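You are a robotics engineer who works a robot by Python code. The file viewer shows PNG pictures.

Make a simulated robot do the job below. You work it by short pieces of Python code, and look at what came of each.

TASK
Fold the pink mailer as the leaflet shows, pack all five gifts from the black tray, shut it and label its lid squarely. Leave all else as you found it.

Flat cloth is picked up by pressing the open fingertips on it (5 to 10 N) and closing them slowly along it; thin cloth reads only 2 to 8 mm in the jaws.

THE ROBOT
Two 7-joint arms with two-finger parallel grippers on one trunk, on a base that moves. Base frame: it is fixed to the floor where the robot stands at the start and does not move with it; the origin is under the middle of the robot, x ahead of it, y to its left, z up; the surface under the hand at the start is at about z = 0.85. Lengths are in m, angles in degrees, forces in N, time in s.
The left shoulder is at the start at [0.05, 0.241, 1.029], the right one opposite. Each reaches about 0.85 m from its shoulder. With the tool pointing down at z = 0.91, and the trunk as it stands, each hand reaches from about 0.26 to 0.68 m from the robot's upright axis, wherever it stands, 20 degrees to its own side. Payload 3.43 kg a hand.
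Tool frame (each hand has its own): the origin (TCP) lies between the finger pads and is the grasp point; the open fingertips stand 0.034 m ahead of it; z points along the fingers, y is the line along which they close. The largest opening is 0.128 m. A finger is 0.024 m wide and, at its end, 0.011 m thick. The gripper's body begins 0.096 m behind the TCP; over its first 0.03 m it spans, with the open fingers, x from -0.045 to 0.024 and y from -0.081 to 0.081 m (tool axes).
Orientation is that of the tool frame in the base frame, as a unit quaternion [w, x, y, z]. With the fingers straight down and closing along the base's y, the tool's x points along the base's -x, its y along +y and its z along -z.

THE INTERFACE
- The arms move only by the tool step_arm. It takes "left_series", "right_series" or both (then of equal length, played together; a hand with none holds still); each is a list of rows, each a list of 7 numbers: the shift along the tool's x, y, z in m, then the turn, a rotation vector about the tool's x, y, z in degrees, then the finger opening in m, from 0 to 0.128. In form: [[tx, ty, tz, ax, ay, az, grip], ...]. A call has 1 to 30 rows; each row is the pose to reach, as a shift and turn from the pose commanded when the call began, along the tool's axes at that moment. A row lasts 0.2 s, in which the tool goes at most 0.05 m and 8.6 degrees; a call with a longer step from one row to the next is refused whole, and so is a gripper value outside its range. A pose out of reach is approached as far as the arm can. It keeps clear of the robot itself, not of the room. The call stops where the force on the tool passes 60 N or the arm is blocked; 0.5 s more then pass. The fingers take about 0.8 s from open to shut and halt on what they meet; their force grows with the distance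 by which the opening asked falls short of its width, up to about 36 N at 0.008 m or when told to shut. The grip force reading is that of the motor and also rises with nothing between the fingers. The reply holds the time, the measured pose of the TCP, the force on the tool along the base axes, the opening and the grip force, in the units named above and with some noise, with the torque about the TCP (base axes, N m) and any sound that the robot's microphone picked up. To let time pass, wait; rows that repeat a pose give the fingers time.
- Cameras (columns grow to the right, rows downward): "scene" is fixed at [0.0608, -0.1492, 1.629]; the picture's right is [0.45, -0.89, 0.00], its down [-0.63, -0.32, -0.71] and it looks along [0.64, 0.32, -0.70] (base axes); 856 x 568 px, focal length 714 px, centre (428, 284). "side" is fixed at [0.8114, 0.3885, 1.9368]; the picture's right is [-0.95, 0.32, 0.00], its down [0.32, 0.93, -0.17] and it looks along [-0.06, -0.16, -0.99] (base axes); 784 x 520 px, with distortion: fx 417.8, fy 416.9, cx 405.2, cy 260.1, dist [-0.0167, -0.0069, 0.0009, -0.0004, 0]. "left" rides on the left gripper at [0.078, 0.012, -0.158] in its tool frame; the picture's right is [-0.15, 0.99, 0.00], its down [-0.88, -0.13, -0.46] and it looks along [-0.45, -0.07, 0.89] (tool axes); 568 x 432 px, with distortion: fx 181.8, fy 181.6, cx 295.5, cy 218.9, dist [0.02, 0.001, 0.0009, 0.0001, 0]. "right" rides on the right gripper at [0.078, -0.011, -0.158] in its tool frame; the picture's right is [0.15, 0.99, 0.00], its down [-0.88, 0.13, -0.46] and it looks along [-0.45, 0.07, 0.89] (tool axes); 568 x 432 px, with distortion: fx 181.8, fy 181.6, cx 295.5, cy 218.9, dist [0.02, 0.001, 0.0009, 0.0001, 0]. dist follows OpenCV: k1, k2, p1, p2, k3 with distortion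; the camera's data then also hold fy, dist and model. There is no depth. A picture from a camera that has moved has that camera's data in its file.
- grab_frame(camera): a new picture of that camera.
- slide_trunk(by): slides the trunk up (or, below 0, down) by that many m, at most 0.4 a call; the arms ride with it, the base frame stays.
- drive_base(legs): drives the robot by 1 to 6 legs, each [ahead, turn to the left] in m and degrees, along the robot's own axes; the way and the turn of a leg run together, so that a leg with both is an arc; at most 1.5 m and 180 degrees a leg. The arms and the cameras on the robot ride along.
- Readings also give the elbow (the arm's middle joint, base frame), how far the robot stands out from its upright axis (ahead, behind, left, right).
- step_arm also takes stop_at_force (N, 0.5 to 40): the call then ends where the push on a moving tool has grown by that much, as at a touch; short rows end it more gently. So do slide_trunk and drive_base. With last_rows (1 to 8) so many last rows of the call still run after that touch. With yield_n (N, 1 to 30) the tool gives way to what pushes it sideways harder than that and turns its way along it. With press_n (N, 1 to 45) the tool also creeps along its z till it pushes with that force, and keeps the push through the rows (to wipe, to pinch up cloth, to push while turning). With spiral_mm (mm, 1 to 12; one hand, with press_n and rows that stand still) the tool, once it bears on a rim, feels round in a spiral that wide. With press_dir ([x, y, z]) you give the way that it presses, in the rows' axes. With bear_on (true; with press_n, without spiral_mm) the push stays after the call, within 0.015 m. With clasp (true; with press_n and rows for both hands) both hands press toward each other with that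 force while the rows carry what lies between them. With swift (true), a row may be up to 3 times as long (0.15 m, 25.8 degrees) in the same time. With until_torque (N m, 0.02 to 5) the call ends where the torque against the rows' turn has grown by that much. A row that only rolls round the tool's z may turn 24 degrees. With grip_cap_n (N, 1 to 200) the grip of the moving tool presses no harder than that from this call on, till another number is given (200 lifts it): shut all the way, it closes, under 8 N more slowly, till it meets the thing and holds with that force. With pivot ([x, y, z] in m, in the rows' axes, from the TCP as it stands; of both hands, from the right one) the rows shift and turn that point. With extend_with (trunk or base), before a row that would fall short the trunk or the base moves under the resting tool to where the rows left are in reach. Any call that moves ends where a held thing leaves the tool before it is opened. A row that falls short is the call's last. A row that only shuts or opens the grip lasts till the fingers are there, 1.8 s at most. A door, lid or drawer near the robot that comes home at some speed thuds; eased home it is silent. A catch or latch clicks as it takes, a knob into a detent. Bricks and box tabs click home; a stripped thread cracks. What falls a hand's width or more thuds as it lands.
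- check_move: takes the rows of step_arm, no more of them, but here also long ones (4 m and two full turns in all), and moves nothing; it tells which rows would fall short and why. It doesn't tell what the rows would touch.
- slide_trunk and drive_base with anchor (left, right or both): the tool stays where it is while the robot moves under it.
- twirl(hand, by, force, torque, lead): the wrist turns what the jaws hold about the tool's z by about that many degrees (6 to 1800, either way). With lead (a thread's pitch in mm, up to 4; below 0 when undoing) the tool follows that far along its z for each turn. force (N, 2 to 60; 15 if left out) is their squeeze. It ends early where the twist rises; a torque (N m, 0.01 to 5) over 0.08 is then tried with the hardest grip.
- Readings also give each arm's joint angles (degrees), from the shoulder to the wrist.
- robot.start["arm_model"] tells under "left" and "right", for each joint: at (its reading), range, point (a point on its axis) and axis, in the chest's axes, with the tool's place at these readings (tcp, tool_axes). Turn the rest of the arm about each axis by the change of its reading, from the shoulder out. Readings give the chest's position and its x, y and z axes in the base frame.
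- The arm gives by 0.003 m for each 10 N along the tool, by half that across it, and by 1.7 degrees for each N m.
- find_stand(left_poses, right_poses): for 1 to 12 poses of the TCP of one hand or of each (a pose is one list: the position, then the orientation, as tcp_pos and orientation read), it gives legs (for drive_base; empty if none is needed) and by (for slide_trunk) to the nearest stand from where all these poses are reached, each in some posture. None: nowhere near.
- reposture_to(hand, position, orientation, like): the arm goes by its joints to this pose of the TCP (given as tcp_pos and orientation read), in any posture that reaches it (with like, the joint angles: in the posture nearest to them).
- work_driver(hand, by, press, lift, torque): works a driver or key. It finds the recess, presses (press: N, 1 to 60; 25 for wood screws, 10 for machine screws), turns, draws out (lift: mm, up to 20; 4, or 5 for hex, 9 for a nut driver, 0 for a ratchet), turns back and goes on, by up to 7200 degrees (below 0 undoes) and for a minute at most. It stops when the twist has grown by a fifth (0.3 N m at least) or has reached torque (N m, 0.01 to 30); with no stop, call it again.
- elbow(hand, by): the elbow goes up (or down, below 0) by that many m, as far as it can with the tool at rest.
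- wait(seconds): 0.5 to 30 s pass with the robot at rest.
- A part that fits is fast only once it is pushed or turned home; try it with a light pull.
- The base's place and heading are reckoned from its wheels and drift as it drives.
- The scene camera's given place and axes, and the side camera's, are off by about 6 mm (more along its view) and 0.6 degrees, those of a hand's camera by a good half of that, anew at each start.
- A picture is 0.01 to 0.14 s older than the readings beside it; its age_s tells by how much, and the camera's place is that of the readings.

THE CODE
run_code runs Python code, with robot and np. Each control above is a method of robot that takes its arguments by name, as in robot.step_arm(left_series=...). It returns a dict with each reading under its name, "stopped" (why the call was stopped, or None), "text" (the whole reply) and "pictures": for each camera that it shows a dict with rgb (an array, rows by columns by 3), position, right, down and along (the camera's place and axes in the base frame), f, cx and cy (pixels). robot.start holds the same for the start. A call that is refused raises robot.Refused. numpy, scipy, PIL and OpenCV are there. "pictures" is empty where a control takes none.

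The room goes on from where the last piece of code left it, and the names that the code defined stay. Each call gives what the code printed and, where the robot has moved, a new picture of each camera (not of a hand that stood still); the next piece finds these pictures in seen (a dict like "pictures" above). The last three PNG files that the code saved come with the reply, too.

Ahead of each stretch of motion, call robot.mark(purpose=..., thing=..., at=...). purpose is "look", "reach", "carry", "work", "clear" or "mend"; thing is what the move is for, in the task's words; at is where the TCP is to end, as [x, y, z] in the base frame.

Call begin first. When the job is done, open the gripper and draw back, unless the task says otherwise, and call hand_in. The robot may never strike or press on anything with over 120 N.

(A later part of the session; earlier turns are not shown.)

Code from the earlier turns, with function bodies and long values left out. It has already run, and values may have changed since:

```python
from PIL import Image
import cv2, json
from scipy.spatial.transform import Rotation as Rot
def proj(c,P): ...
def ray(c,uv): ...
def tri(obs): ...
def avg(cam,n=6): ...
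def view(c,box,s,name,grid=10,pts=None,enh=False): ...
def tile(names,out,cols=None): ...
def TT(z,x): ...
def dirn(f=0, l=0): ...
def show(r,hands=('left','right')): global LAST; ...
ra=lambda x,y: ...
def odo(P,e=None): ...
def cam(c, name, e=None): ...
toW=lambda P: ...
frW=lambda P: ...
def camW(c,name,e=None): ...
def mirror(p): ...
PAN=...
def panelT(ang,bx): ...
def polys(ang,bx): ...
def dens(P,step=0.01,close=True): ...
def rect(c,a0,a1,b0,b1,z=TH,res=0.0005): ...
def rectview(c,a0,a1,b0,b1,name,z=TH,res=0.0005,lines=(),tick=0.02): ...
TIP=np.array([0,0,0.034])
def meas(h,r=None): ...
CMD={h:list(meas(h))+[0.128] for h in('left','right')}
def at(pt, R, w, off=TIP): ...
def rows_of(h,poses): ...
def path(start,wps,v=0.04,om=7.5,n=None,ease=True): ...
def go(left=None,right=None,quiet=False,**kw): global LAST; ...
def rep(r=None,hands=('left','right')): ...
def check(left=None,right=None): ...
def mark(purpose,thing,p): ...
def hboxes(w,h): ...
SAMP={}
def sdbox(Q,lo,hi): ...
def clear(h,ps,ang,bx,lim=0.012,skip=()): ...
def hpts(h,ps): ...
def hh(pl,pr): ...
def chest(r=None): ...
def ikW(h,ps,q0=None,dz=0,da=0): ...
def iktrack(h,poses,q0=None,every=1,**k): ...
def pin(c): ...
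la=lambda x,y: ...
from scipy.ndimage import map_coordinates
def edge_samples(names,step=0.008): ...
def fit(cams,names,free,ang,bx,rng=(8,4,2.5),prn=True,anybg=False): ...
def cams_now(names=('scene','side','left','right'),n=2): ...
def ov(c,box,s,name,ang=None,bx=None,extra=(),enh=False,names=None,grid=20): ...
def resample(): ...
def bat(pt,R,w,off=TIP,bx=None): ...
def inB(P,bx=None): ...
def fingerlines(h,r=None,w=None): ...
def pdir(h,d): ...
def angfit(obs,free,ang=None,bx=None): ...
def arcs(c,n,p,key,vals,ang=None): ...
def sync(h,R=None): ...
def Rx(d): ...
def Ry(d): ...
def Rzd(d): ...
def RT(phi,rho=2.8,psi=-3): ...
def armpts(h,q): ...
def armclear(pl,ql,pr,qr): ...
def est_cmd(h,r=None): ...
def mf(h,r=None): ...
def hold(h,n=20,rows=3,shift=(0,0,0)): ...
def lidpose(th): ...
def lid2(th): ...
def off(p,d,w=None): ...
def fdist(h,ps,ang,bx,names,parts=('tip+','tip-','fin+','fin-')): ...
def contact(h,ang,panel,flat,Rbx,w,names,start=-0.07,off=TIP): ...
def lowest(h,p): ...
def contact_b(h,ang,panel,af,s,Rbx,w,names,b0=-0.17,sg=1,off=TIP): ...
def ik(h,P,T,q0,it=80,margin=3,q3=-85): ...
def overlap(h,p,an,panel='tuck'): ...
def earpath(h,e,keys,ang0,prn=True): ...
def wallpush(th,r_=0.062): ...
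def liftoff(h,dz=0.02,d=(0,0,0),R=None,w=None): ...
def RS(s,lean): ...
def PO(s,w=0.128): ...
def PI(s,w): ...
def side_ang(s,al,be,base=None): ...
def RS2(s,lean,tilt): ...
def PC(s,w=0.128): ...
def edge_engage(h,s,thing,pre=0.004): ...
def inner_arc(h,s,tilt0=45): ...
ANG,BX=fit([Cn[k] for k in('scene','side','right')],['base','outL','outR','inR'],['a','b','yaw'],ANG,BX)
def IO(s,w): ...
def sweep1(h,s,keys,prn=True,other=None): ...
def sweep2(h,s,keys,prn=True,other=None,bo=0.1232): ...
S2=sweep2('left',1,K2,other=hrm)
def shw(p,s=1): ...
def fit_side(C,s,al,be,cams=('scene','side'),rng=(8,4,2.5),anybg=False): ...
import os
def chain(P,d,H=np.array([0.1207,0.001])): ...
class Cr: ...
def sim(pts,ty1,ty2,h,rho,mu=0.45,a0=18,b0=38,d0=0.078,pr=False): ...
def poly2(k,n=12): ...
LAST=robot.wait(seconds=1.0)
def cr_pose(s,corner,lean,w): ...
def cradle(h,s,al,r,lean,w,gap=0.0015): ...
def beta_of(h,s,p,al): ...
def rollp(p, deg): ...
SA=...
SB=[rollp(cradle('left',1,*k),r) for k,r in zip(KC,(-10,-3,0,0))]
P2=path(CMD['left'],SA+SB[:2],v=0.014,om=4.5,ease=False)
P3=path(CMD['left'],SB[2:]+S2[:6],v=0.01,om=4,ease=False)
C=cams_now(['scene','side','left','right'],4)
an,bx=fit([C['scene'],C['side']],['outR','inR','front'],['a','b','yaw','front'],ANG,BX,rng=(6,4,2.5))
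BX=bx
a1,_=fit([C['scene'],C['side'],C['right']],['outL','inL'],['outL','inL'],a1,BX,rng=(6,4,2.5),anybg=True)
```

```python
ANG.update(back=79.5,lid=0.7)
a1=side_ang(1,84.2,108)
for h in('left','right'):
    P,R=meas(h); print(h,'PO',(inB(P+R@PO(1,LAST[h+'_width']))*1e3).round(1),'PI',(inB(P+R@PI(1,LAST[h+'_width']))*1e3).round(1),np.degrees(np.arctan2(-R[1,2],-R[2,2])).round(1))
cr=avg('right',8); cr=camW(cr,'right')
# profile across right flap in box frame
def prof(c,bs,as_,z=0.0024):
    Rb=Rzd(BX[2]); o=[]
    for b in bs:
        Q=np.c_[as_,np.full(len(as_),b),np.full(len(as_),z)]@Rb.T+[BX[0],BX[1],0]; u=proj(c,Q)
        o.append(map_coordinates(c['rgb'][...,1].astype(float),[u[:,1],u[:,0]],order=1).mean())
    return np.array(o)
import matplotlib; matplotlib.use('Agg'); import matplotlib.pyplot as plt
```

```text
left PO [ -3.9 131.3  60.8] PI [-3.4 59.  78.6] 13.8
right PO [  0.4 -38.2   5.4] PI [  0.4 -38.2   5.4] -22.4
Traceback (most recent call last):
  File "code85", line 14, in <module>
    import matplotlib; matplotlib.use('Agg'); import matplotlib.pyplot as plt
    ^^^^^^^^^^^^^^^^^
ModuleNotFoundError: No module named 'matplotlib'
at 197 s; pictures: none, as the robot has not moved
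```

```python
def plot(series,x,name,W=1200,H=400):
    im=np.full((H,W,3),255,np.uint8)
    for y,col in zip(series,[(255,0,0),(0,0,255),(0,150,0),(0,0,0)]):
        y=(y-y.min())/(np.ptp(y)+1e-9); q=np.c_[(x-x[0])/(x[-1]-x[0])*(W-1),(H-30)-(y*(H-40))].astype(np.int32); cv2.polylines(im,[q],False,col,1,cv2.LINE_AA)
    st=10 if abs(x[-1]-x[0])>60 else 2
    for t in np.arange(np.ceil(min(x)/st)*st,max(x),st):
        X=int((t-x[0])/(x[-1]-x[0])*(W-1)); cv2.line(im,(X,H-28),(X,H-18),(0,0,0),1); cv2.putText(im,'%d'%t,(X-14,H-4),0,0.4,(0,0,0),1)
    Image.fromarray(im).save(name)
bs=np.arange(-0.23,-0.10,0.00025)
plot([prof(cr,bs,np.linspace(-0.055,-0.03,20)),prof(cr,bs,np.linspace(0.03,0.05,20)),prof(cr,bs,np.linspace(-0.015,0.015,20))],bs*1e3,'a.png')
ov(cr,(0,30,300,290),4,'b.png',names=['outR','topR','inR','earFR','front'])
view(cr,(0,30,300,290),4,'c.png',enh=4)
```

```text
at 197 s; pictures: a.png, b.png, c.png
```

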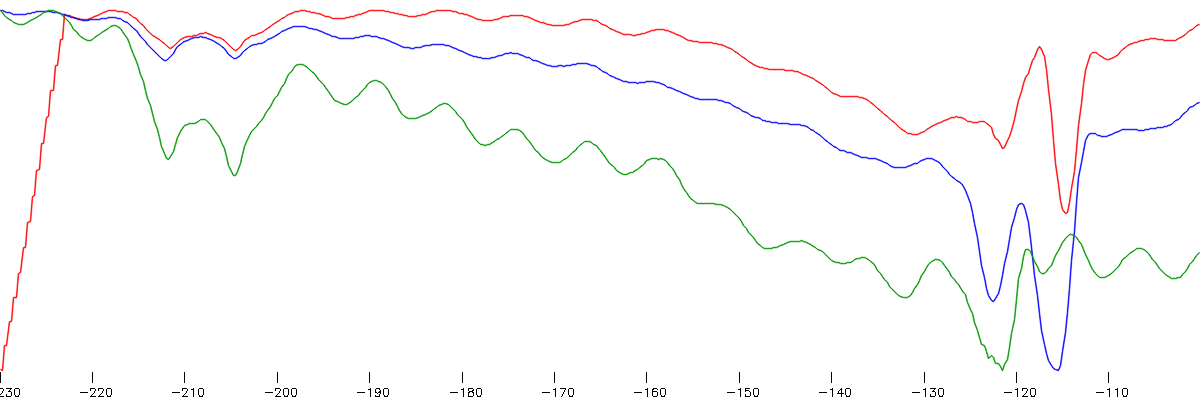

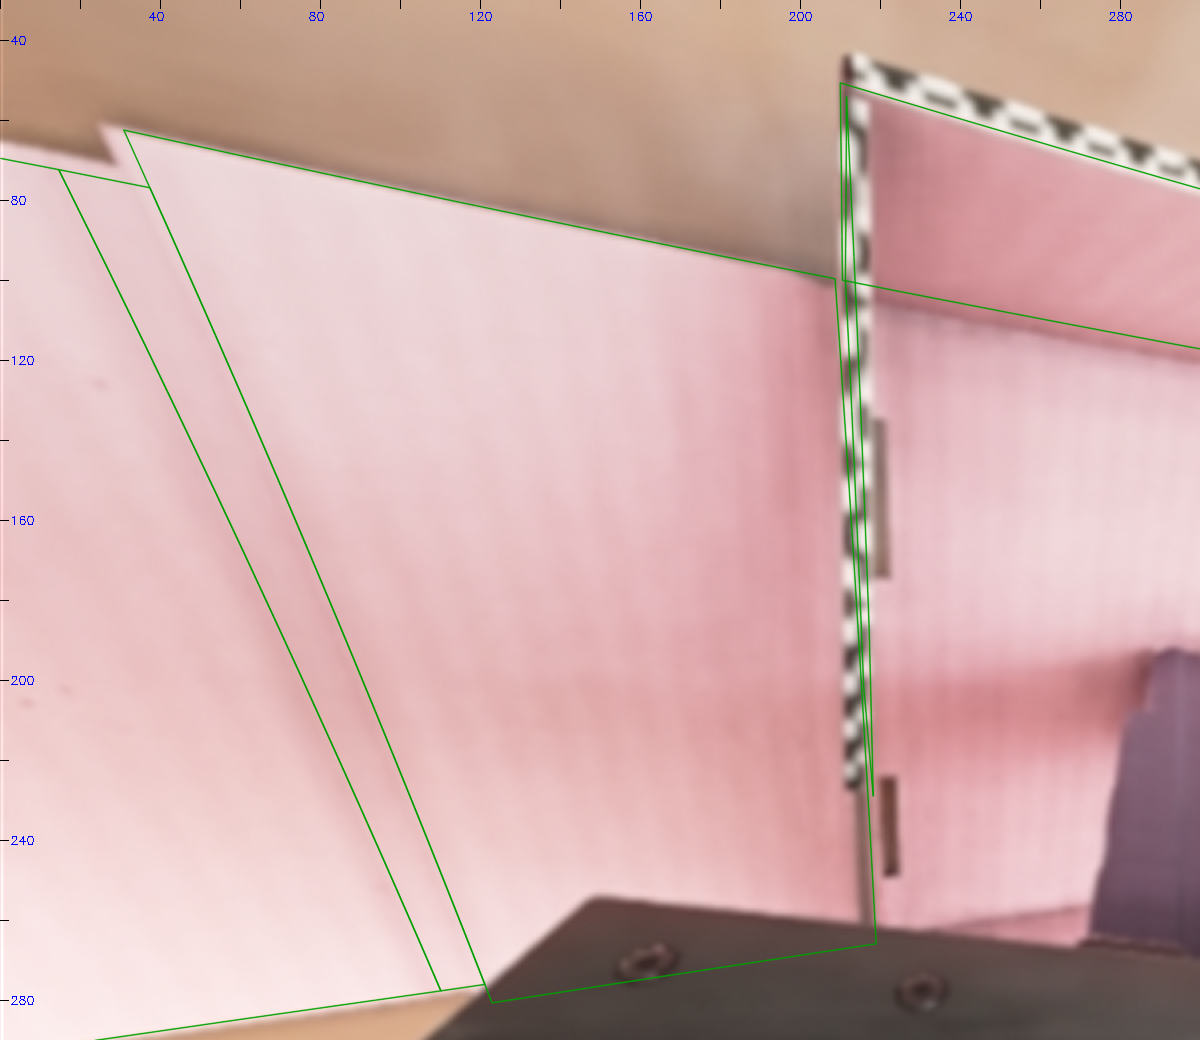

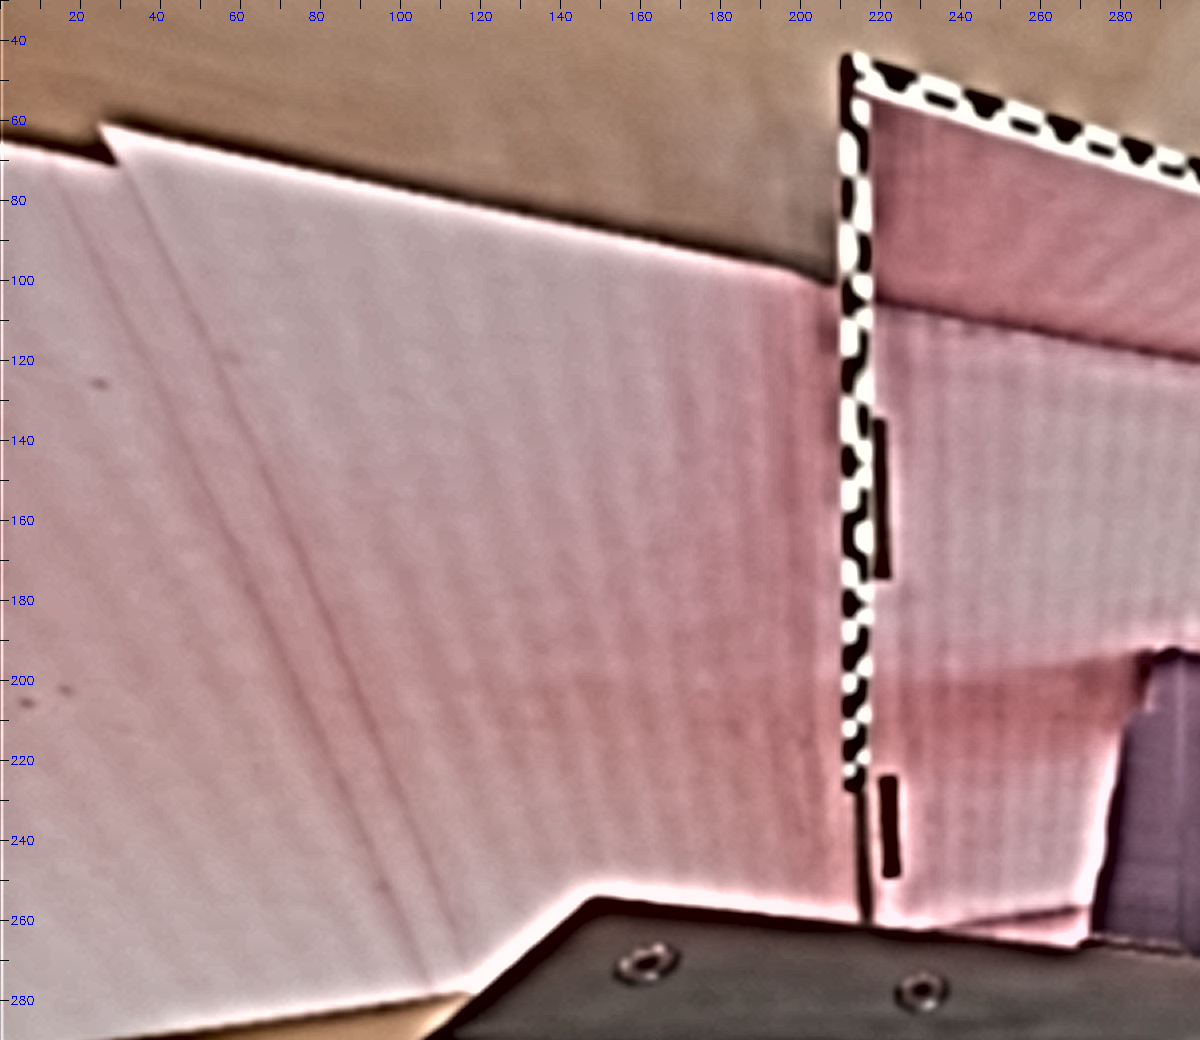

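```python
cs=camW(avg('scene',8),'scene'); cl=camW(avg('left',8),'left'); cd=camW(avg('side',8),'side')
view(cs,(255,265,335,345),11,'a.png',grid=5,enh=1.5)
view(cl,(90,90,330,240),5,'b.png',grid=10,enh=1.5)
```

```text
at 197 s; pictures: a.png, b.png
```

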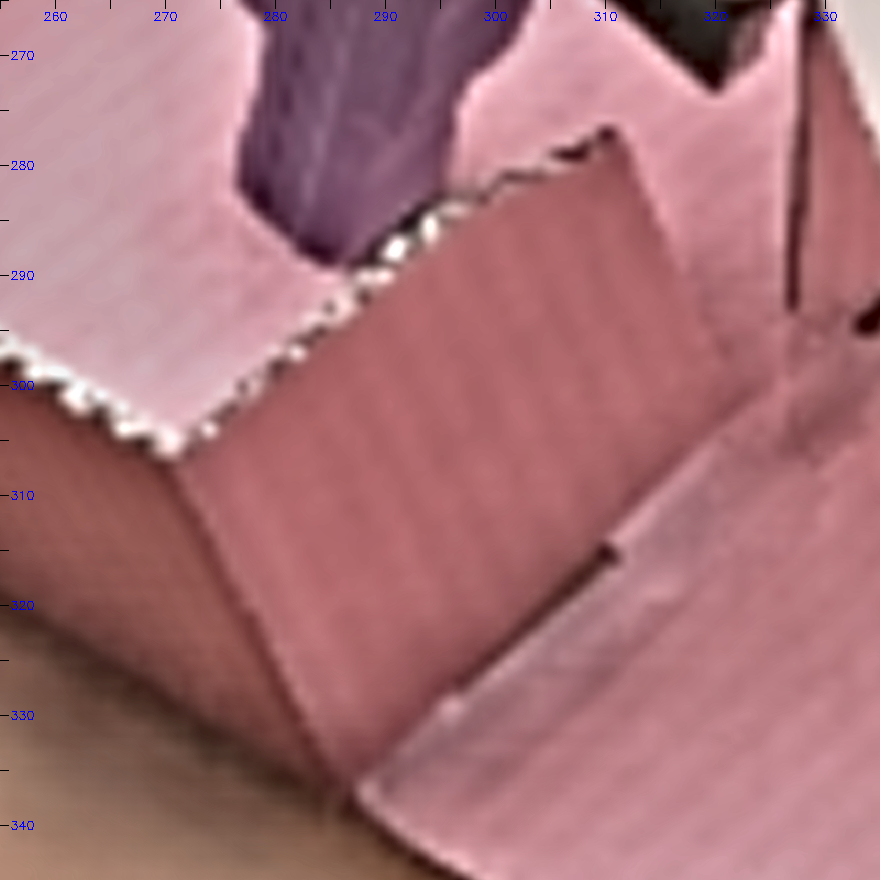

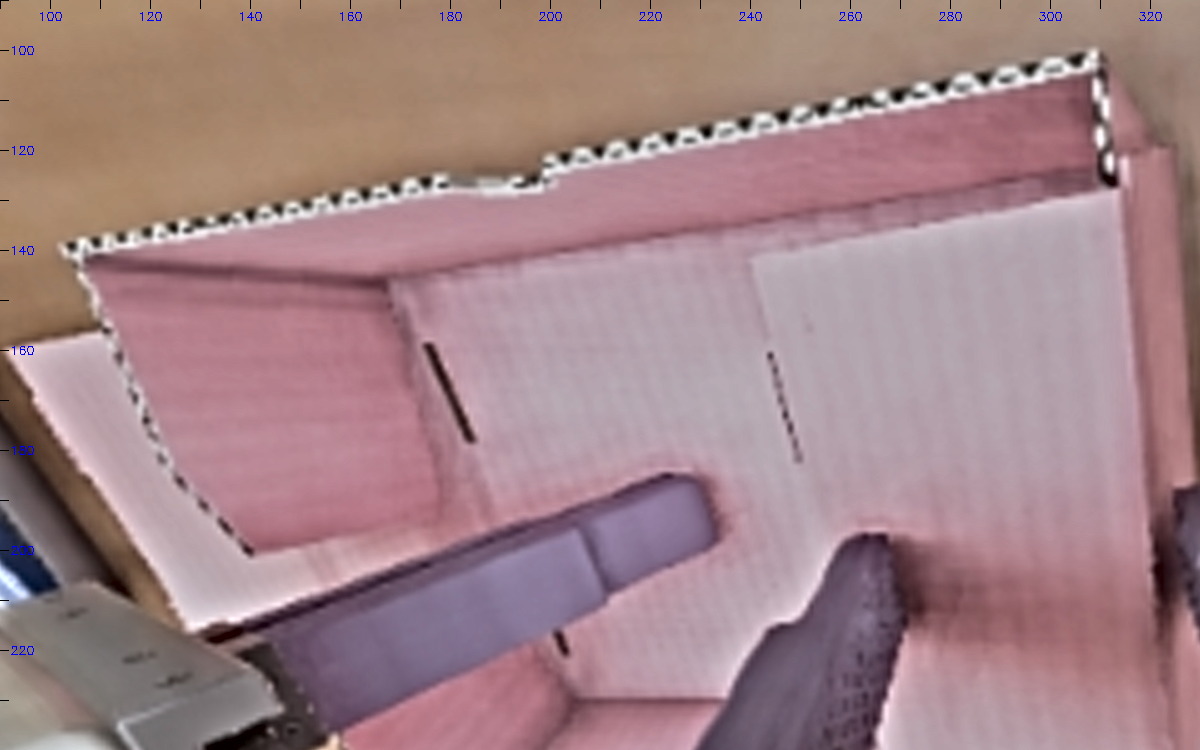

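```python
def onb(c,uv,b):
    d=ray(c,uv)@Rzd(BX[2]); o=inB(c['position']); t=(b-o[1])/d[:,1]; return (o+d*t[:,None])*1e3
def ona(c,uv,a):
    d=ray(c,uv)@Rzd(BX[2]); o=inB(c['position']); t=(a-o[0])/d[:,0]; return (o+d*t[:,None])*1e3
print(onb(cs,[(270.5,305),(272,305.6),(283,296.3),(294.5,284.7),(310.5,277),(286.5,336),(323,301)],-0.119).round(1))
print(onb(cl,[(104.5,140),(106,143),(122.5,181.5),(140,200)],-0.119).round(1))
for nm,o in {'FRcorner':[(cs,(270.5,305)),(cl,(104.3,140)),(cr,(213.5,48))],'eartip':[(cs,(310.5,277)),(cl,(140,200)),(cr,(213,226))],
   'FLcorner':[(cs,(159,239)),(cl,(309,102)),(cr,(513,134))],'inner hinge front':[(cs,(165.5,227.3)),(cl,(313.7,127.4)),(cr,(514,158.5))],
   'inner end front':[(cs,(204.5,256.3)),(cl,(240.5,141.5)),(cr,(434,150.5))]}.items():
    p,e=tri(o); print(nm,(inB(p)*1e3).round(1),(np.array(e)*1e3).round(1))
```

```text
[[-9.54e+01 -1.19e+02  8.17e+01]
 [-9.32e+01 -1.19e+02  7.87e+01]
 [-7.16e+01 -1.19e+02  7.92e+01]
 [-4.78e+01 -1.19e+02  8.30e+01]
 [-1.65e+01 -1.19e+02  7.37e+01]
 [-8.03e+01 -1.19e+02  4.20e+00]
 [-1.00e-01 -1.19e+02  1.07e+01]]
[[ -95.2 -119.    80.3]
 [ -92.  -119.    80.6]
 [ -48.6 -119.    88.1]
 [ -21.  -119.    81.7]]
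FRcorner [ -95.  -118.3   80.9] [0.1 0.2 0.2]
eartip [ -19.9 -123.1   79. ] [0.3 0.1 0.4]
FLcorner [-94.1 120.3  80.6] [0.4 0.6 0.3]
inner hinge front [-75.7 123.6  89.9] [0.2 0.4 0.2]
inner end front [-73.   44.4  70.6] [0.5 0.1 0.6]
at 197 s; pictures: none, as the robot has not moved
```

```python
# refined blank model
TH=0.003
def setpan():
    for n,s in(('L',1),('R',-1)):
        PAN['out'+n]=('base',(0,s*0.1223),(s,0),[(-0.081,s*0.1223),(-0.081,s*0.2047),(0.081,s*0.2047),(0.081,s*0.1223)])
        PAN['top'+n]=('out'+n,(0,s*0.2047),(s,0),[(-0.076,s*0.2047),(-0.076,s*0.2118),(0.076,s*0.2118),(0.076,s*0.2047)])
        PAN['in'+n]=('top'+n,(0,s*0.2118),(s,0),[(-0.076,s*0.2118),(-0.075,s*0.2935),(0.075,s*0.2935),(0.076,s*0.2118)])
    PAN['base']=(None,None,None,[(-0.081,-0.1223),(0.081,-0.1223),(0.081,0.1223),(-0.081,0.1223)])
setpan(); ANG.update(side_ang(1,84.6,109)); ANG.update(front=80,earFR=87)
print(type(SAMP['inL']),SAMP['inL'].shape)
P,R=meas('right'); print(mf('right'))
for xs in(1,-1):
  for lean in(0,12):
    R=Rx(lean)@TT(dirn(0,0),(0,xs,0)); p=bat((0,-0.1215,0.088),R,0.096)
    pth=path(CMD['right'],[bat((0,-0.06,0.11),Rot.from_matrix(np.array([CMD['right'][1]])).as_matrix()[0],0.02),p],v=0.04)
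    q=LAST['right_joint angles']
    for ps in pth: q,e,eo,el=ikW('right',ps,q)
    print(xs,lean,round(e*1e3),round(eo),q.round(),el.round(2),clear('right',p,ANG,BX,lim=0.04),hh(tuple(CMD['left']),p))
```

```text
<class 'numpy.ndarray'> (469, 3)
[-1.32464042 -2.00632195  9.3       ]
1 0 0 0 [101.  26. -87.  88. -80.  98. -29.] [-0.15 -0.38  0.31] [('earBR', 'tip+', 1.6), ('earFR', 'tip-', 2.0), ('earBR', 'fin+', 31.4), ('earFR', 'fin-', 31.7), ('lid', 'fin+', 34.1), ('wingR', 'fin+', 34.1)] 75
1 12 0 0 [ 99.  35. -86.  92. -75.  89. -33.] [-0.17 -0.42  0.3 ] [('earBR', 'tip+', 1.7), ('earFR', 'tip-', 1.9), ('earBR', 'fin+', 31.5), ('earFR', 'fin-', 31.6), ('wingR', 'body', 33.1), ('wingR', 'fin+', 33.6)] 117
-1 0 0 39 [  94.   25.  -77.   88.  -87.  105. -169.] [-0.15 -0.37  0.28] [('earBR', 'tip-', 1.6), ('earFR', 'tip+', 2.0), ('earBR', 'fin-', 31.4), ('earFR', 'fin+', 31.7), ('lid', 'fin-', 34.1), ('wingR', 'fin-', 34.1)] 120
-1 12 0 42 [  87.   32.  -68.   92.  -85.  100. -169.] [-0.16 -0.41  0.25] [('earBR', 'tip-', 1.7), ('earFR', 'tip+', 1.9), ('earBR', 'fin-', 31.5), ('earFR', 'fin+', 31.6), ('wingR', 'body', 33.1), ('wingR', 'fin-', 33.6)] 149
at 197 s; pictures: none, as the robot has not moved
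```

```python
for n in('outL','topL','inL','outR','topR','inR','base'):
    Pg=np.array(PAN[n][3]); lo,hi=Pg.min(0),Pg.max(0)
    g=np.array(np.meshgrid(np.linspace(lo[0],hi[0],int((hi[0]-lo[0])/0.006)+2),np.linspace(lo[1],hi[1],int((hi[1]-lo[1])/0.003)+2))).reshape(2,-1).T
    SAMP[n]=np.c_[g,np.zeros(len(g))]
def Ry_(yaw,lean): return Rx(lean)@Rzd(-yaw)@TT(dirn(0,0),(-1,0,0))
print(Ry_(90,0).round(2))
Pm,Rm=meas('right'); CMD['right']=[Pm-mf('right')*0.0006,CMD['right'][1],0.0]
wps=[(Pm+[0,0,0.006],CMD['right'][1],0.0),bat((-0.003,-0.05,0.055),Ry_(22,18),0.02),bat((-0.003,-0.08,0.104),Ry_(60,10),0.07),bat((0,-0.118,0.102),Ry_(88,4),0.096),bat((0,-0.1215,0.09),Ry_(90,4),0.096)]
PR=path(CMD['right'],wps,v=0.035); pl=(*meas('left'),0.0745)
q=LAST['right_joint angles']
for p in PR:
    q,e,eo,el=ikW('right',p,q); print((inB(p[0]+p[1]@TIP)*1e3).round(),round(p[2]*1e3),round(e*1e3),clear('right',p,ANG,BX,lim=0.025,skip=('base',))[:2],armclear(pl,LAST['left_joint angles'],p,q))
```

```text
[[-0.  1.  0.]
 [ 1.  0.  0.]
 [ 0.  0. -1.]]
[  0. -38.   9.] 0 0 [] (68, 217, 145, 180)
[ -1. -41.  24.] 4 0 [] (65, 212, 148, 170)
[ -2. -44.  39.] 11 0 [] (59, 207, 150, 161)
[ -3. -48.  50.] 17 0 [] (56, 204, 152, 155)
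[ -3. -53.  62.] 25 0 [] (56, 201, 153, 153)
[ -3. -58.  74.] 35 0 [] (60, 199, 155, 152)
[ -3. -63.  86.] 44 0 [] (67, 197, 159, 154)
[ -3. -69.  96.] 54 0 [('earFR', 'tip-', 21.0)] (78, 197, 163, 153)
[ -3. -75. 103.] 63 0 [('earFR', 'tip-', 18.2)] (86, 197, 166, 144)
[ -3. -82. 104.] 72 0 [('earFR', 'tip-', 15.3)] (80, 198, 167, 138)
[ -2. -91. 104.] 78 0 [('earFR', 'tip-', 13.3)] (79, 199, 169, 135)
[  -1. -101.  103.] 85 0 [('earFR', 'tip-', 14.2), ('earBR', 'tip+', 24.6)] (81, 202, 172, 137)
[  -0. -111.  103.] 92 0 [('earFR', 'tip-', 15.2), ('earBR', 'tip+', 15.8)] (85, 206, 174, 141)
[   0. -119.  100.] 96 0 [('earBR', 'tip+', 13.3), ('earFR', 'tip-', 13.6)] (89, 209, 176, 146)
[   0. -121.   90.] 96 0 [('earBR', 'tip+', 3.6), ('earFR', 'tip-', 4.0)] (89, 210, 174, 149)
at 197 s; pictures: none, as the robot has not moved
```

```python
CMD['left']=[*meas('left'),0.0745]
mark('mend','front and back walls of the mailer',wps[-1])
go(right=PR)
C=cams_now(['scene','side','left','right'],2)
an,bx=fit([C['scene'],C['side']],['outR','inR','front'],['a','b','yaw','front'],ANG,BX,rng=(6,4,2.5))
ov(C['right'],(120,60,460,320),3.2,'a.png',extra=fingerlines('right'),names=['earFR','earBR','front','back'])
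```

```text
t 200.7 stopped: None
  right tip [  -8.8 -122.    91.4] F [-0.1 -0.3  0. ] M [-0.01 -0.02 -0.02] w 0.0963 0.0 dev [-2.8 -2.1  1.4] [ 0.5 -0.4  0.4] q [ 96  30 -79  91 -83 100 -29]
  > right joints allow a turn about the tool's z of: [200.0, -140.0]
  > stops so far: 1, the hardest at 62 N
fit {'a': -12.96, 'b': 0.11, 'yaw': 2.8, 'front': 81.48} n [32, 39] med res 0.35
at 201 s; pictures: scene, right, side, a.png
```

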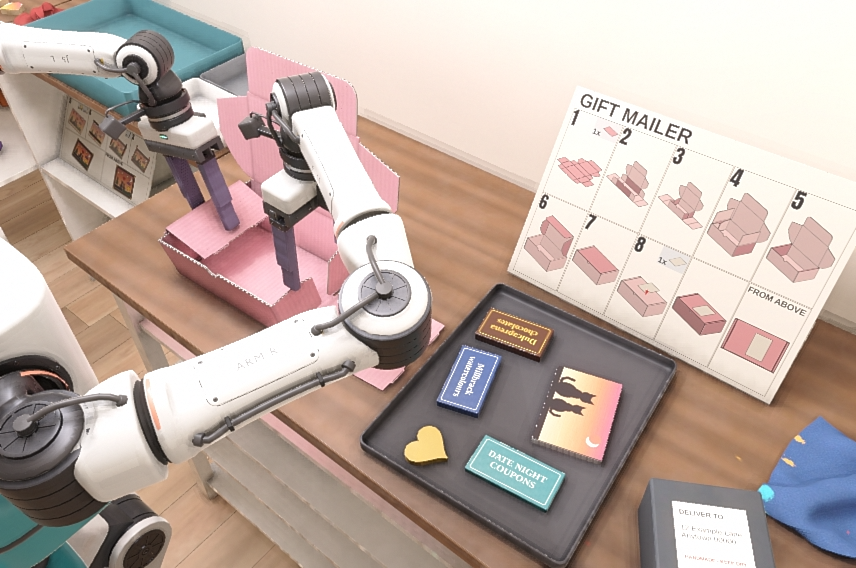

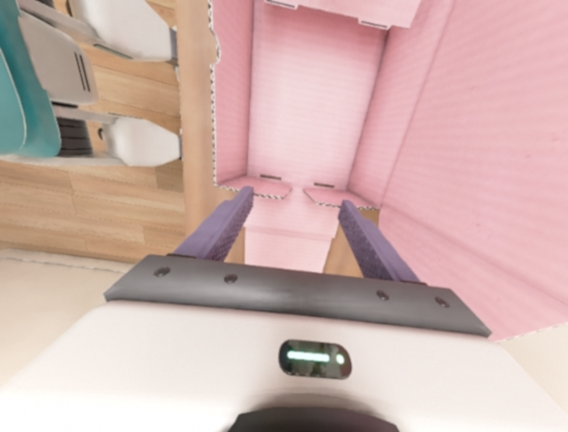

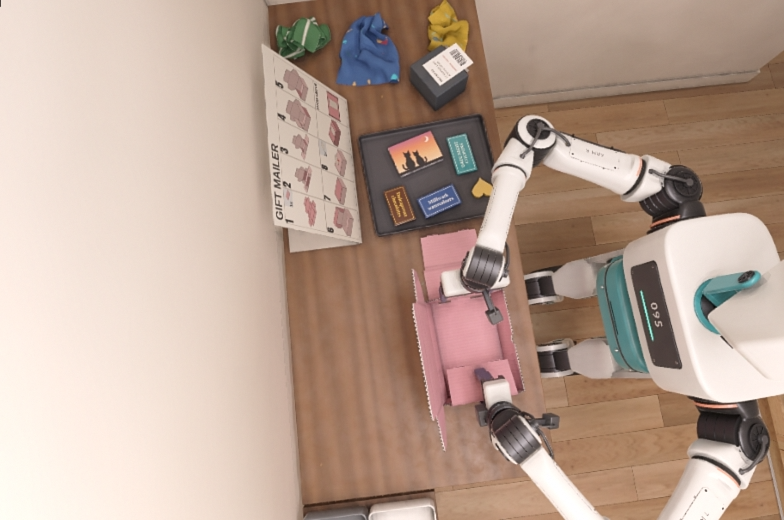

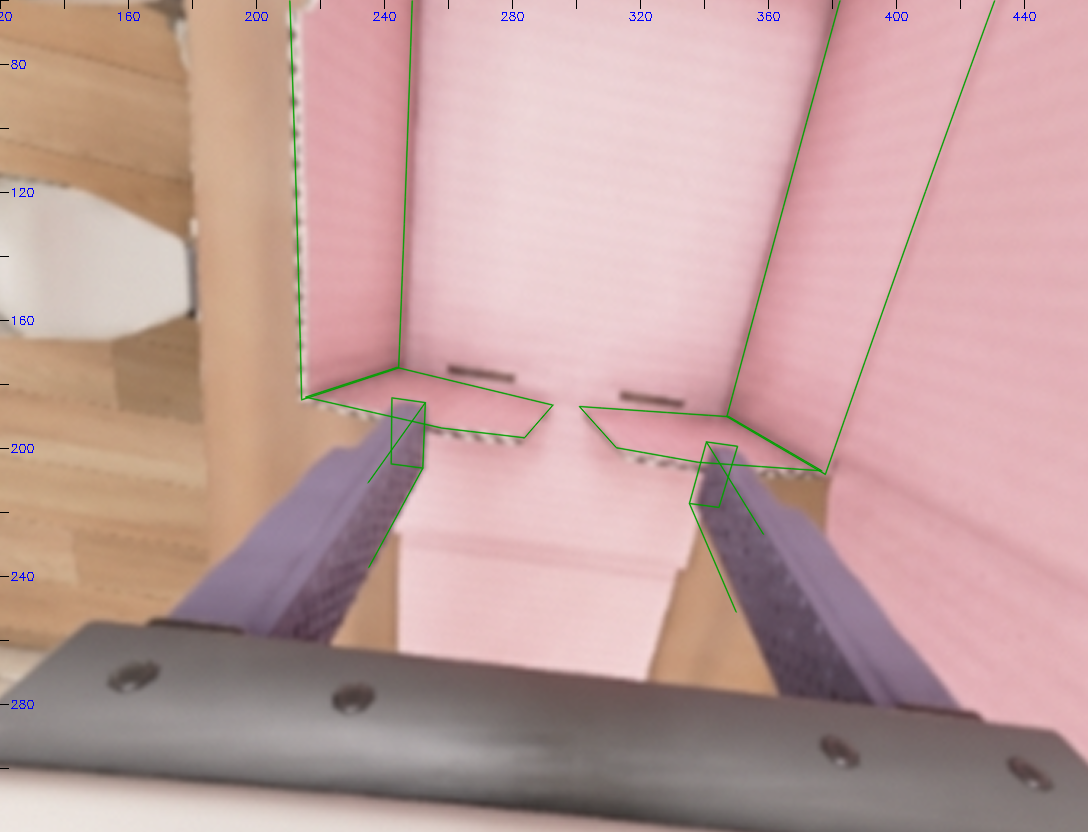

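```python
BX=bx
zs=[0.085,0.081,0.079,0.077,0.075,0.073,0.072,0.072]; ws=[0.096,0.090,0.084,0.078,0.072,0.066,0.062,0.062]
ps=[bat((0.0015,-0.1205,z),Ry_(90,4),w) for z,w in zip(zs,ws)]
mark('work','ears of the mailer',ps[-1])
go(right=ps)
if not LAST['stopped']:
    hold('right',28); rep()
C=cams_now(['scene','side','left','right'],2)
an,bx=fit([C['scene'],C['side']],['outR','inR','front'],['a','b','yaw','front'],dict(ANG,front=88),BX,rng=(6,4,2.5))
an2,_=fit([C['scene'],C['side']],['lid','tuck','wingL','wingR'],['back','lid'],dict(ANG,back=88),bx,rng=(10,6,3),anybg=True)
```

```text
t 202.4 stopped: None
  right tip [  -7.1 -120.2   79.8] F [-2.6 -1.3 15.4] M [-0.   -0.03  0.03] w 0.0613 0.0 dev [-0.5  0.3 -0.7] [ 0.8 -0.6  0.1] q [ 94  30 -79  92 -84  98 -29]
  > right joints allow a turn about the tool's z of: [200.0, -140.0]
  > stops so far: 1, the hardest at 62 N
t 203.2 stopped: None
  left tip [-19.5  97.   67.1] F [1.8 1.  0.8] M [-0.02 -0.01 -0.05] w 0.0621 1.0 dev [-0.1 -0.3 -2.9] [ 1.2 -0.2 -0.1] q [ 108   38 -101   98  -70   77 -120]
  right tip [  -6.8 -120.    79.3] F [ 0.  -3.1 27.4] M [0.01 0.04 0.03] w 0.0605 0.0 dev [0. 0. 0.] [ 1.1 -1.1  0. ] q [ 94  30 -79  92 -84  98 -29]
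  > left_mean force: [1.64, 0.75, 0.95]
  > right_mean force: [-1.47, -1.98, 22.54]
  > right_still pressing with: 28
  > right joints allow a turn about the tool's z of: [200.0, -140.0]
  > stops so far: 1, the hardest at 62 N
fit {'a': -11.13, 'b': 0.11, 'yaw': 2.37, 'front': 90.75} n [33, 40] med res 0.35
fit {'back': 92.24, 'lid': -2.2} n [54, 60] med res 0.84
at 203 s; pictures: scene, right, side
```

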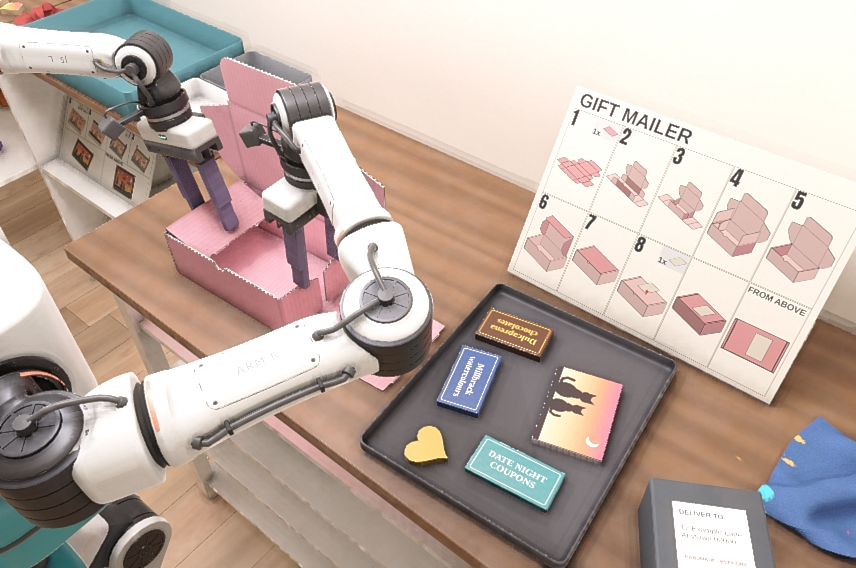

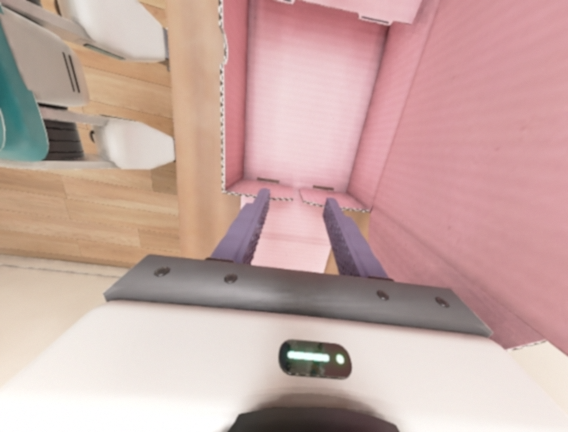

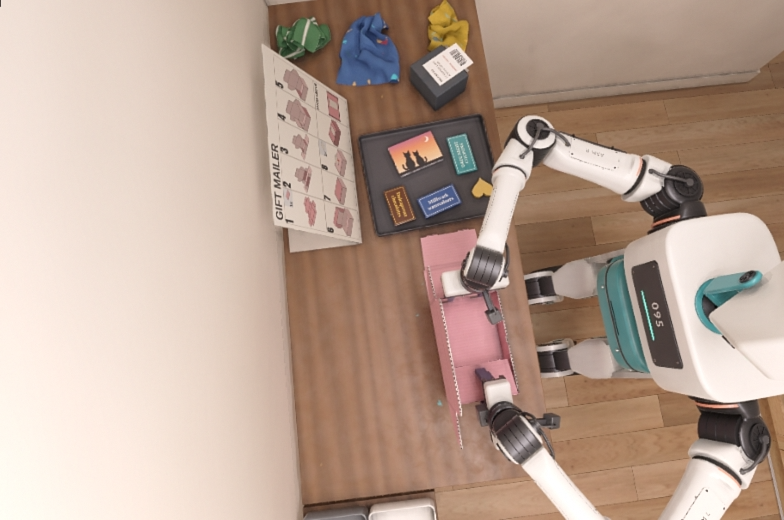

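```python
BX=bx; ANG.update(front=90.5,back=91,lid=-1)
Pm,Rm=meas('left'); CMD['left']=[Pm,Rm,0.062]
print('PO',inB(Pm+Rm@PO(1,.062))*1e3,'PI',inB(Pm+Rm@PI(1,.062))*1e3)
def hem(s,ws,zs,leans,bo=0.1212,a=0.0):
    ps=[bat((a,s*bo,z),RS(s,l),w,PO(s,w)) for w,z,l in zip(ws,zs,leans)]
    wl=list(ws[1:])+[ws[-1]]   # opening leads by one row
    return [(p[0],p[1],w) for p,w in zip(ps,wl)]
ws=np.r_[0.062,0.062,np.linspace(0.062,0.018,12)[1:]]
zs=np.interp(ws,[0.018,0.030,0.042,0.052,0.062],[0.029,0.033,0.042,0.052,0.060]); ls=np.interp(ws,[0.018,0.03,0.042,0.062],[0,4,9,12.5])
PH=hem(1,ws,zs,ls,a=0.002)
for p,w in zip(PH,ws): print((inB(p[0]+p[1]@PI(1,w))*1e3).round(),round(p[2]*1e3,1),hh(p,tuple(CMD['right'])),[c for c in clear('left',p,ANG,BX,skip=('inL','outL','topL','earFL','earBL'),lim=0.02)][:2])
mark('work','left inner wall of the mailer',PH[-1])
go(left=PH,stop_at_force=16)
```

```text
PO [ -4.66922814 127.36071513  60.31615635] PI [-3.970682   66.88461312 73.95995053]
[ 2. 61. 73.] 62.0 74 []
[ 2. 61. 73.] 58.0 74 []
[ 2. 64. 69.] 54.0 75 []
[ 2. 68. 64.] 50.0 75 []
[ 2. 72. 59.] 46.0 76 []
[ 2. 76. 54.] 42.0 77 []
[ 2. 80. 49.] 38.0 77 []
[ 2. 84. 44.] 34.0 74 []
[ 2. 87. 39.] 30.0 72 []
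[ 2. 91. 35.] 26.0 70 []
[ 2. 95. 33.] 22.0 69 []
[ 2. 99. 31.] 18.0 68 []
[  2. 103.  29.] 18.0 68 []
t 205.6 stopped: stopped in row 7 (left hand): the force on the tool changed by as much as was asked; the commanded pose now lies on the row's line, as far along as the tool got
  left tip [-14.9 102.3  55.7] F [ 1.8  3.5 -2. ] M [ 0.1  -0.05 -0.08] w 0.0379 3.6 dev [0. 0. 0.] [0. 0. 0.] q [ 108   35 -102   95  -71   79 -121]
  > right_still pressing with: 28
  > left joints allow a turn about the tool's z of: [50.0, -310.0]
  > stops so far: 1, the hardest at 62 N
  > stopped in row 7 (left hand): the force on the tool changed by as much as was asked; the commanded pose now lies on the row's line, as far along as the tool got
at 206 s; pictures: scene, left, side
```

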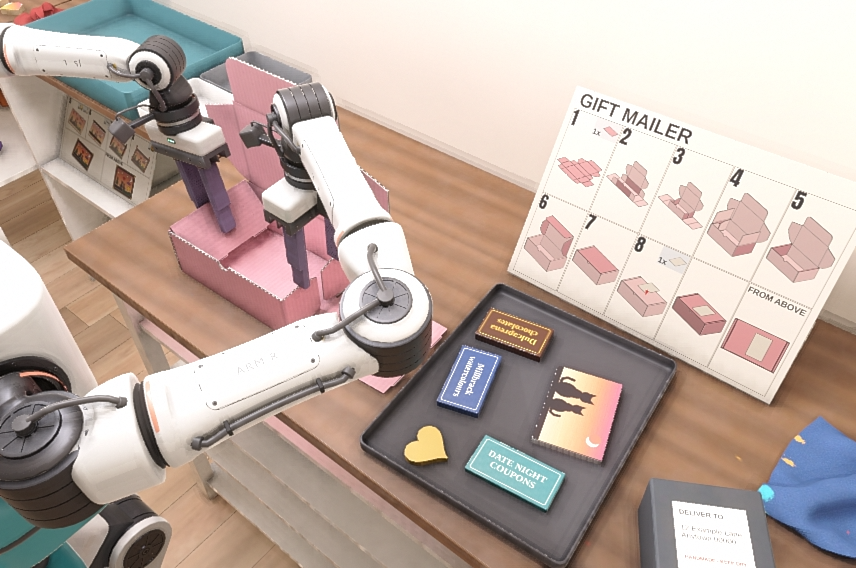

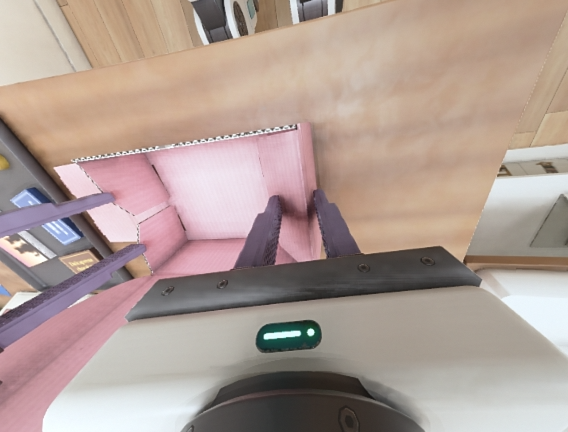

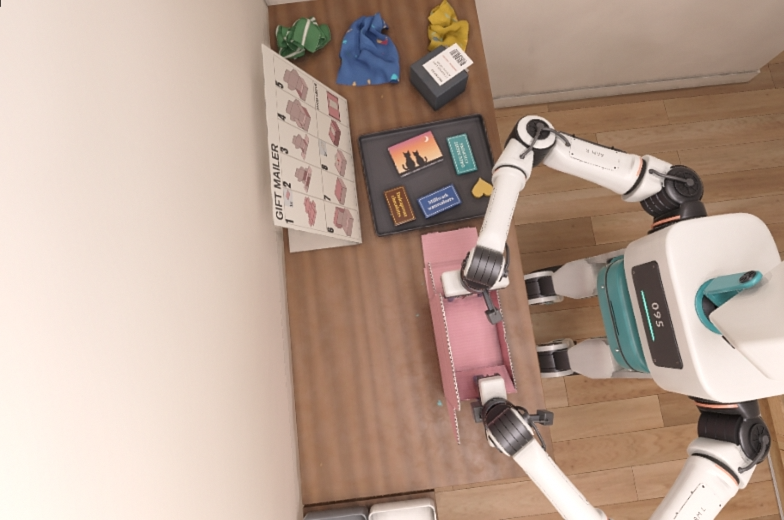

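```python
C=cams_now(['scene','side','left','right'],3)
an,bx=fit([C['scene'],C['side']],['outR','inR','front'],['a','b','yaw','front'],ANG,BX,rng=(8,4,2.5)); BX=bx
Pm,Rm=meas('left'); w=LAST['left_width']; print('PO',inB(Pm+Rm@PO(1,w))*1e3,'PI',inB(Pm+Rm@PI(1,w))*1e3)
a1=side_ang(1,90,135)
ov(C['scene'],(150,150,290,300),5,'a.png',ang=a1,extra=fingerlines('left'),names=['outL','topL','inL','front'])
ov(C['left'],(220,100,360,280),5,'b.png',ang=a1,extra=fingerlines('left'),names=['outL','topL','inL','front'])
view(C['left'],(220,100,360,280),5,'c.png',enh=2)
view(C['scene'],(150,150,290,300),5,'e.png',enh=2)
tile(['a.png','b.png','e.png','c.png'],'d.png',2)
for f in 'abce': os.remove(f+'.png')
```

```text
fit {'a': -7.94, 'b': -5.44, 'yaw': 1.18, 'front': 91.49} n [28, 37] med res 0.29
PO [ -4.99527035 126.5946558   52.7903347 ] PI [-4.38138633 89.1505405  58.61883155]
at 206 s; pictures: d.png
```

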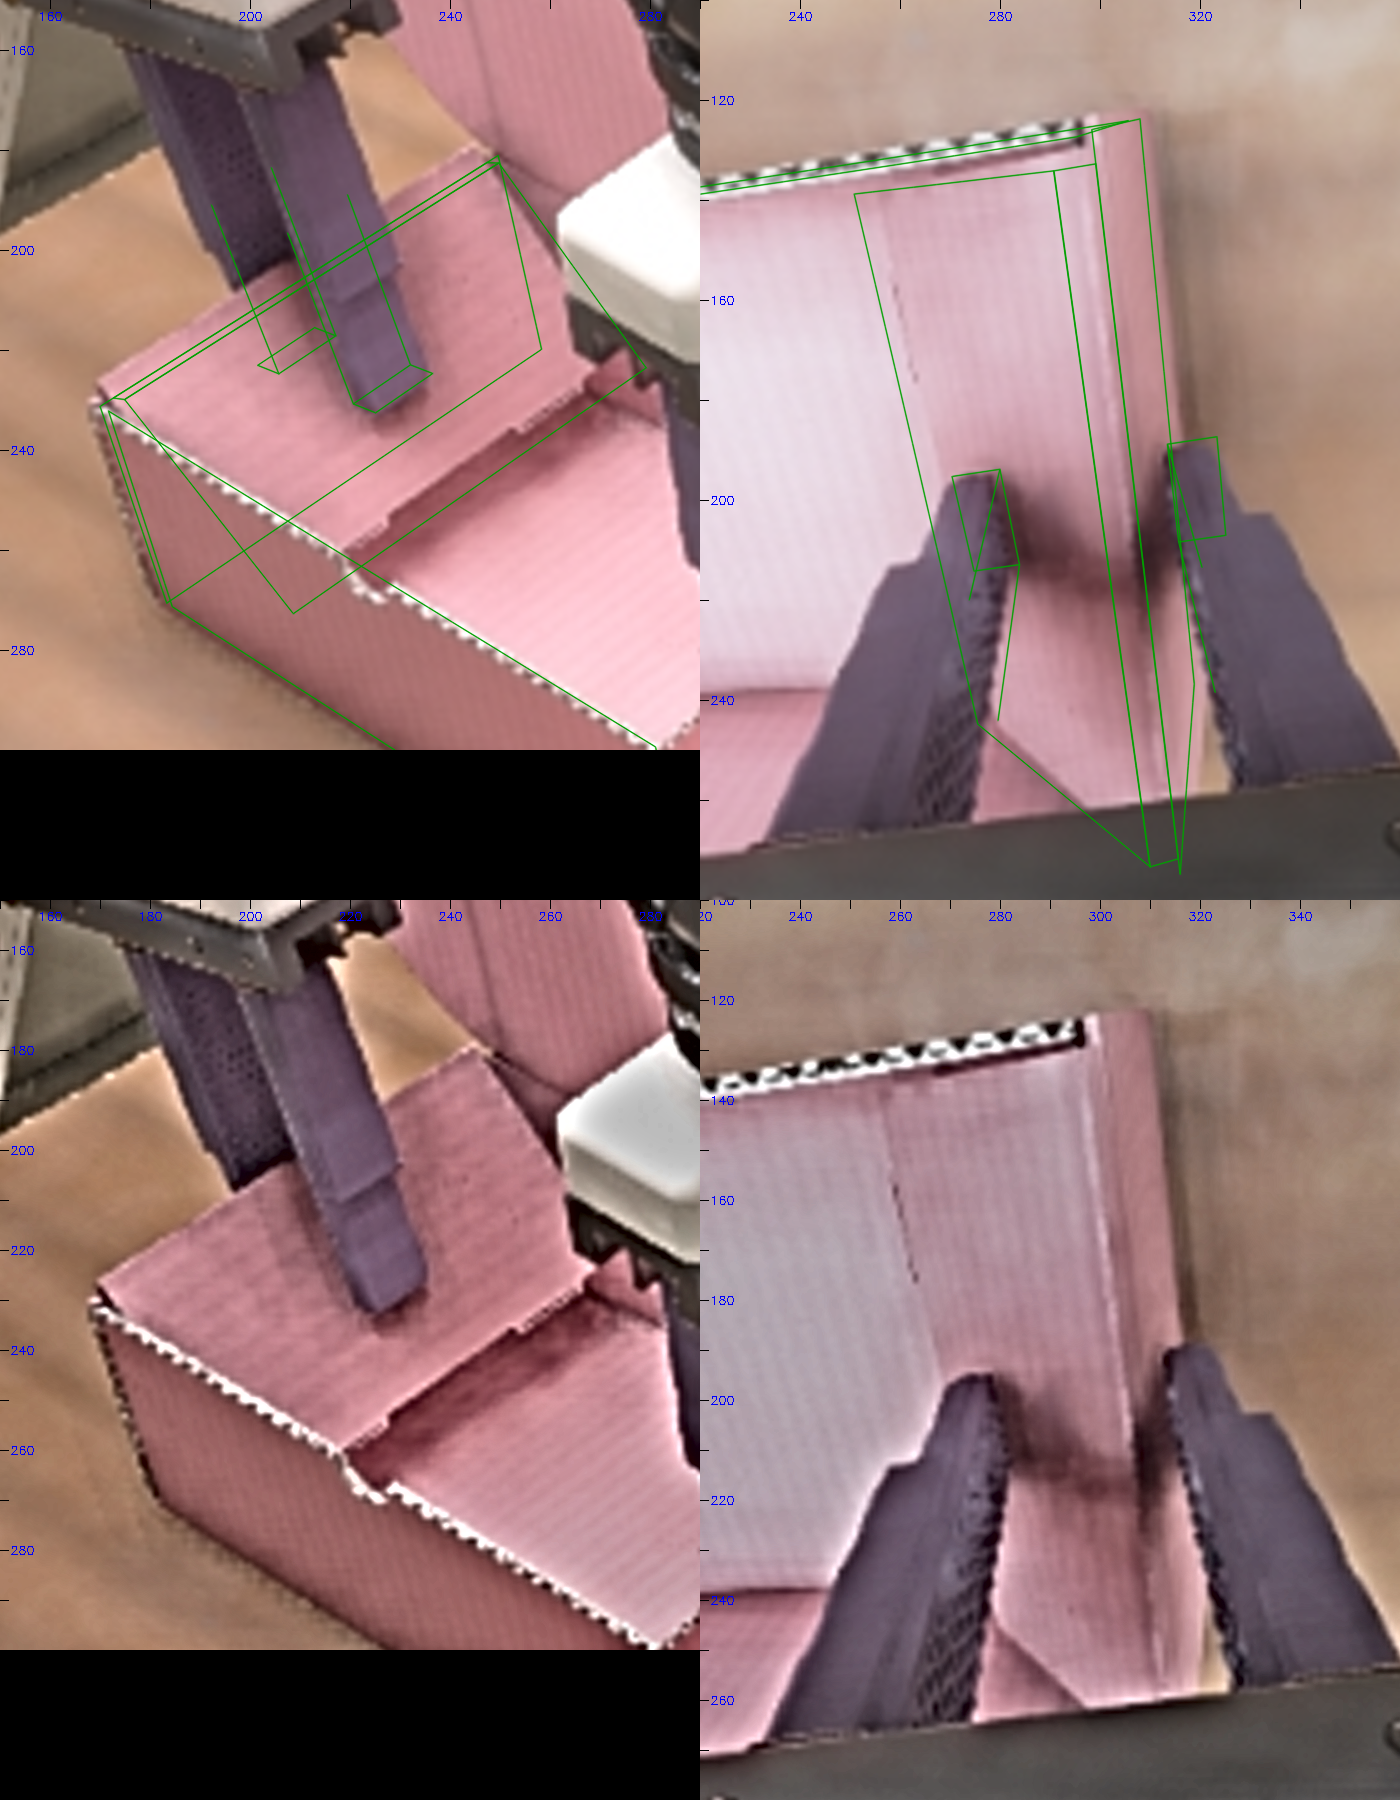

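```python
for n,s in(('L',1),('R',-1)): PAN['in'+n]=('top'+n,(0,s*0.2118),(s,0),[(-0.076,s*0.2118),(-0.075,s*0.295),(0.075,s*0.295),(0.076,s*0.2118)])
an,bx=fit([C['scene'],C['side']],['outR','inR','front'],['a','b','yaw','front'],ANG,BX,rng=(4,2.5)); BX=bx
Pm,Rm=meas('left'); po=inB(Pm+Rm@PO(1,LAST['left_width'])); print(po*1e3)
CMD['left']=[Pm-mf('left')*0.0004,Rm,0.038]
ws=np.array([0.034,0.030,0.026,0.022,0.018,0.014]); zs=[0.048,0.043,0.038,0.034,0.031,0.029]; ls=[7.5,6,4,2.5,1,0]
PH=[bat((po[0]+0.0007*(i+1),po[1]-0.0008,z),RS(1,l),w,PO(1,w)) for i,(w,z,l) in enumerate(zip(ws,zs,ls))]
go(left=PH,stop_at_force=18)
Pm,Rm=meas('left'); w=LAST['left_width']; print('PO',inB(Pm+Rm@PO(1,w))*1e3,'PI',inB(Pm+Rm@PI(1,w))*1e3)
```

```text
fit {'a': -7.09, 'b': -3.87, 'yaw': 1.02, 'front': 90.77} n [30, 39] med res 0.33
[ -6.24311239 125.02515805  52.7903347 ]
t 207.4 stopped: stopped in row 6 (left hand): the force on the tool changed by as much as was asked; the commanded pose now lies on the row's line, as far along as the tool got
  left tip [-14.3 111.   41.4] F [-0.7  4.1 -1.5] M [ 0.27 -0.03  0.09] w 0.0169 14.7 dev [0. 0. 0.] [0. 0. 0.] q [ 108   31 -104   93  -74   83 -121]
  > right_still pressing with: 28
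  > left joints allow a turn about the tool's z of: [50.0, -310.0]
  > stops so far: 1, the hardest at 62 N
  > stopped in row 6 (left hand): the force on the tool changed by as much as was asked; the commanded pose now lies on the row's line, as far along as the tool got
PO [ -5.24360391 123.3790586   41.12699613] PI [ -5.141698   106.48967484  41.7171923 ]
at 207 s; pictures: scene, left, side
```

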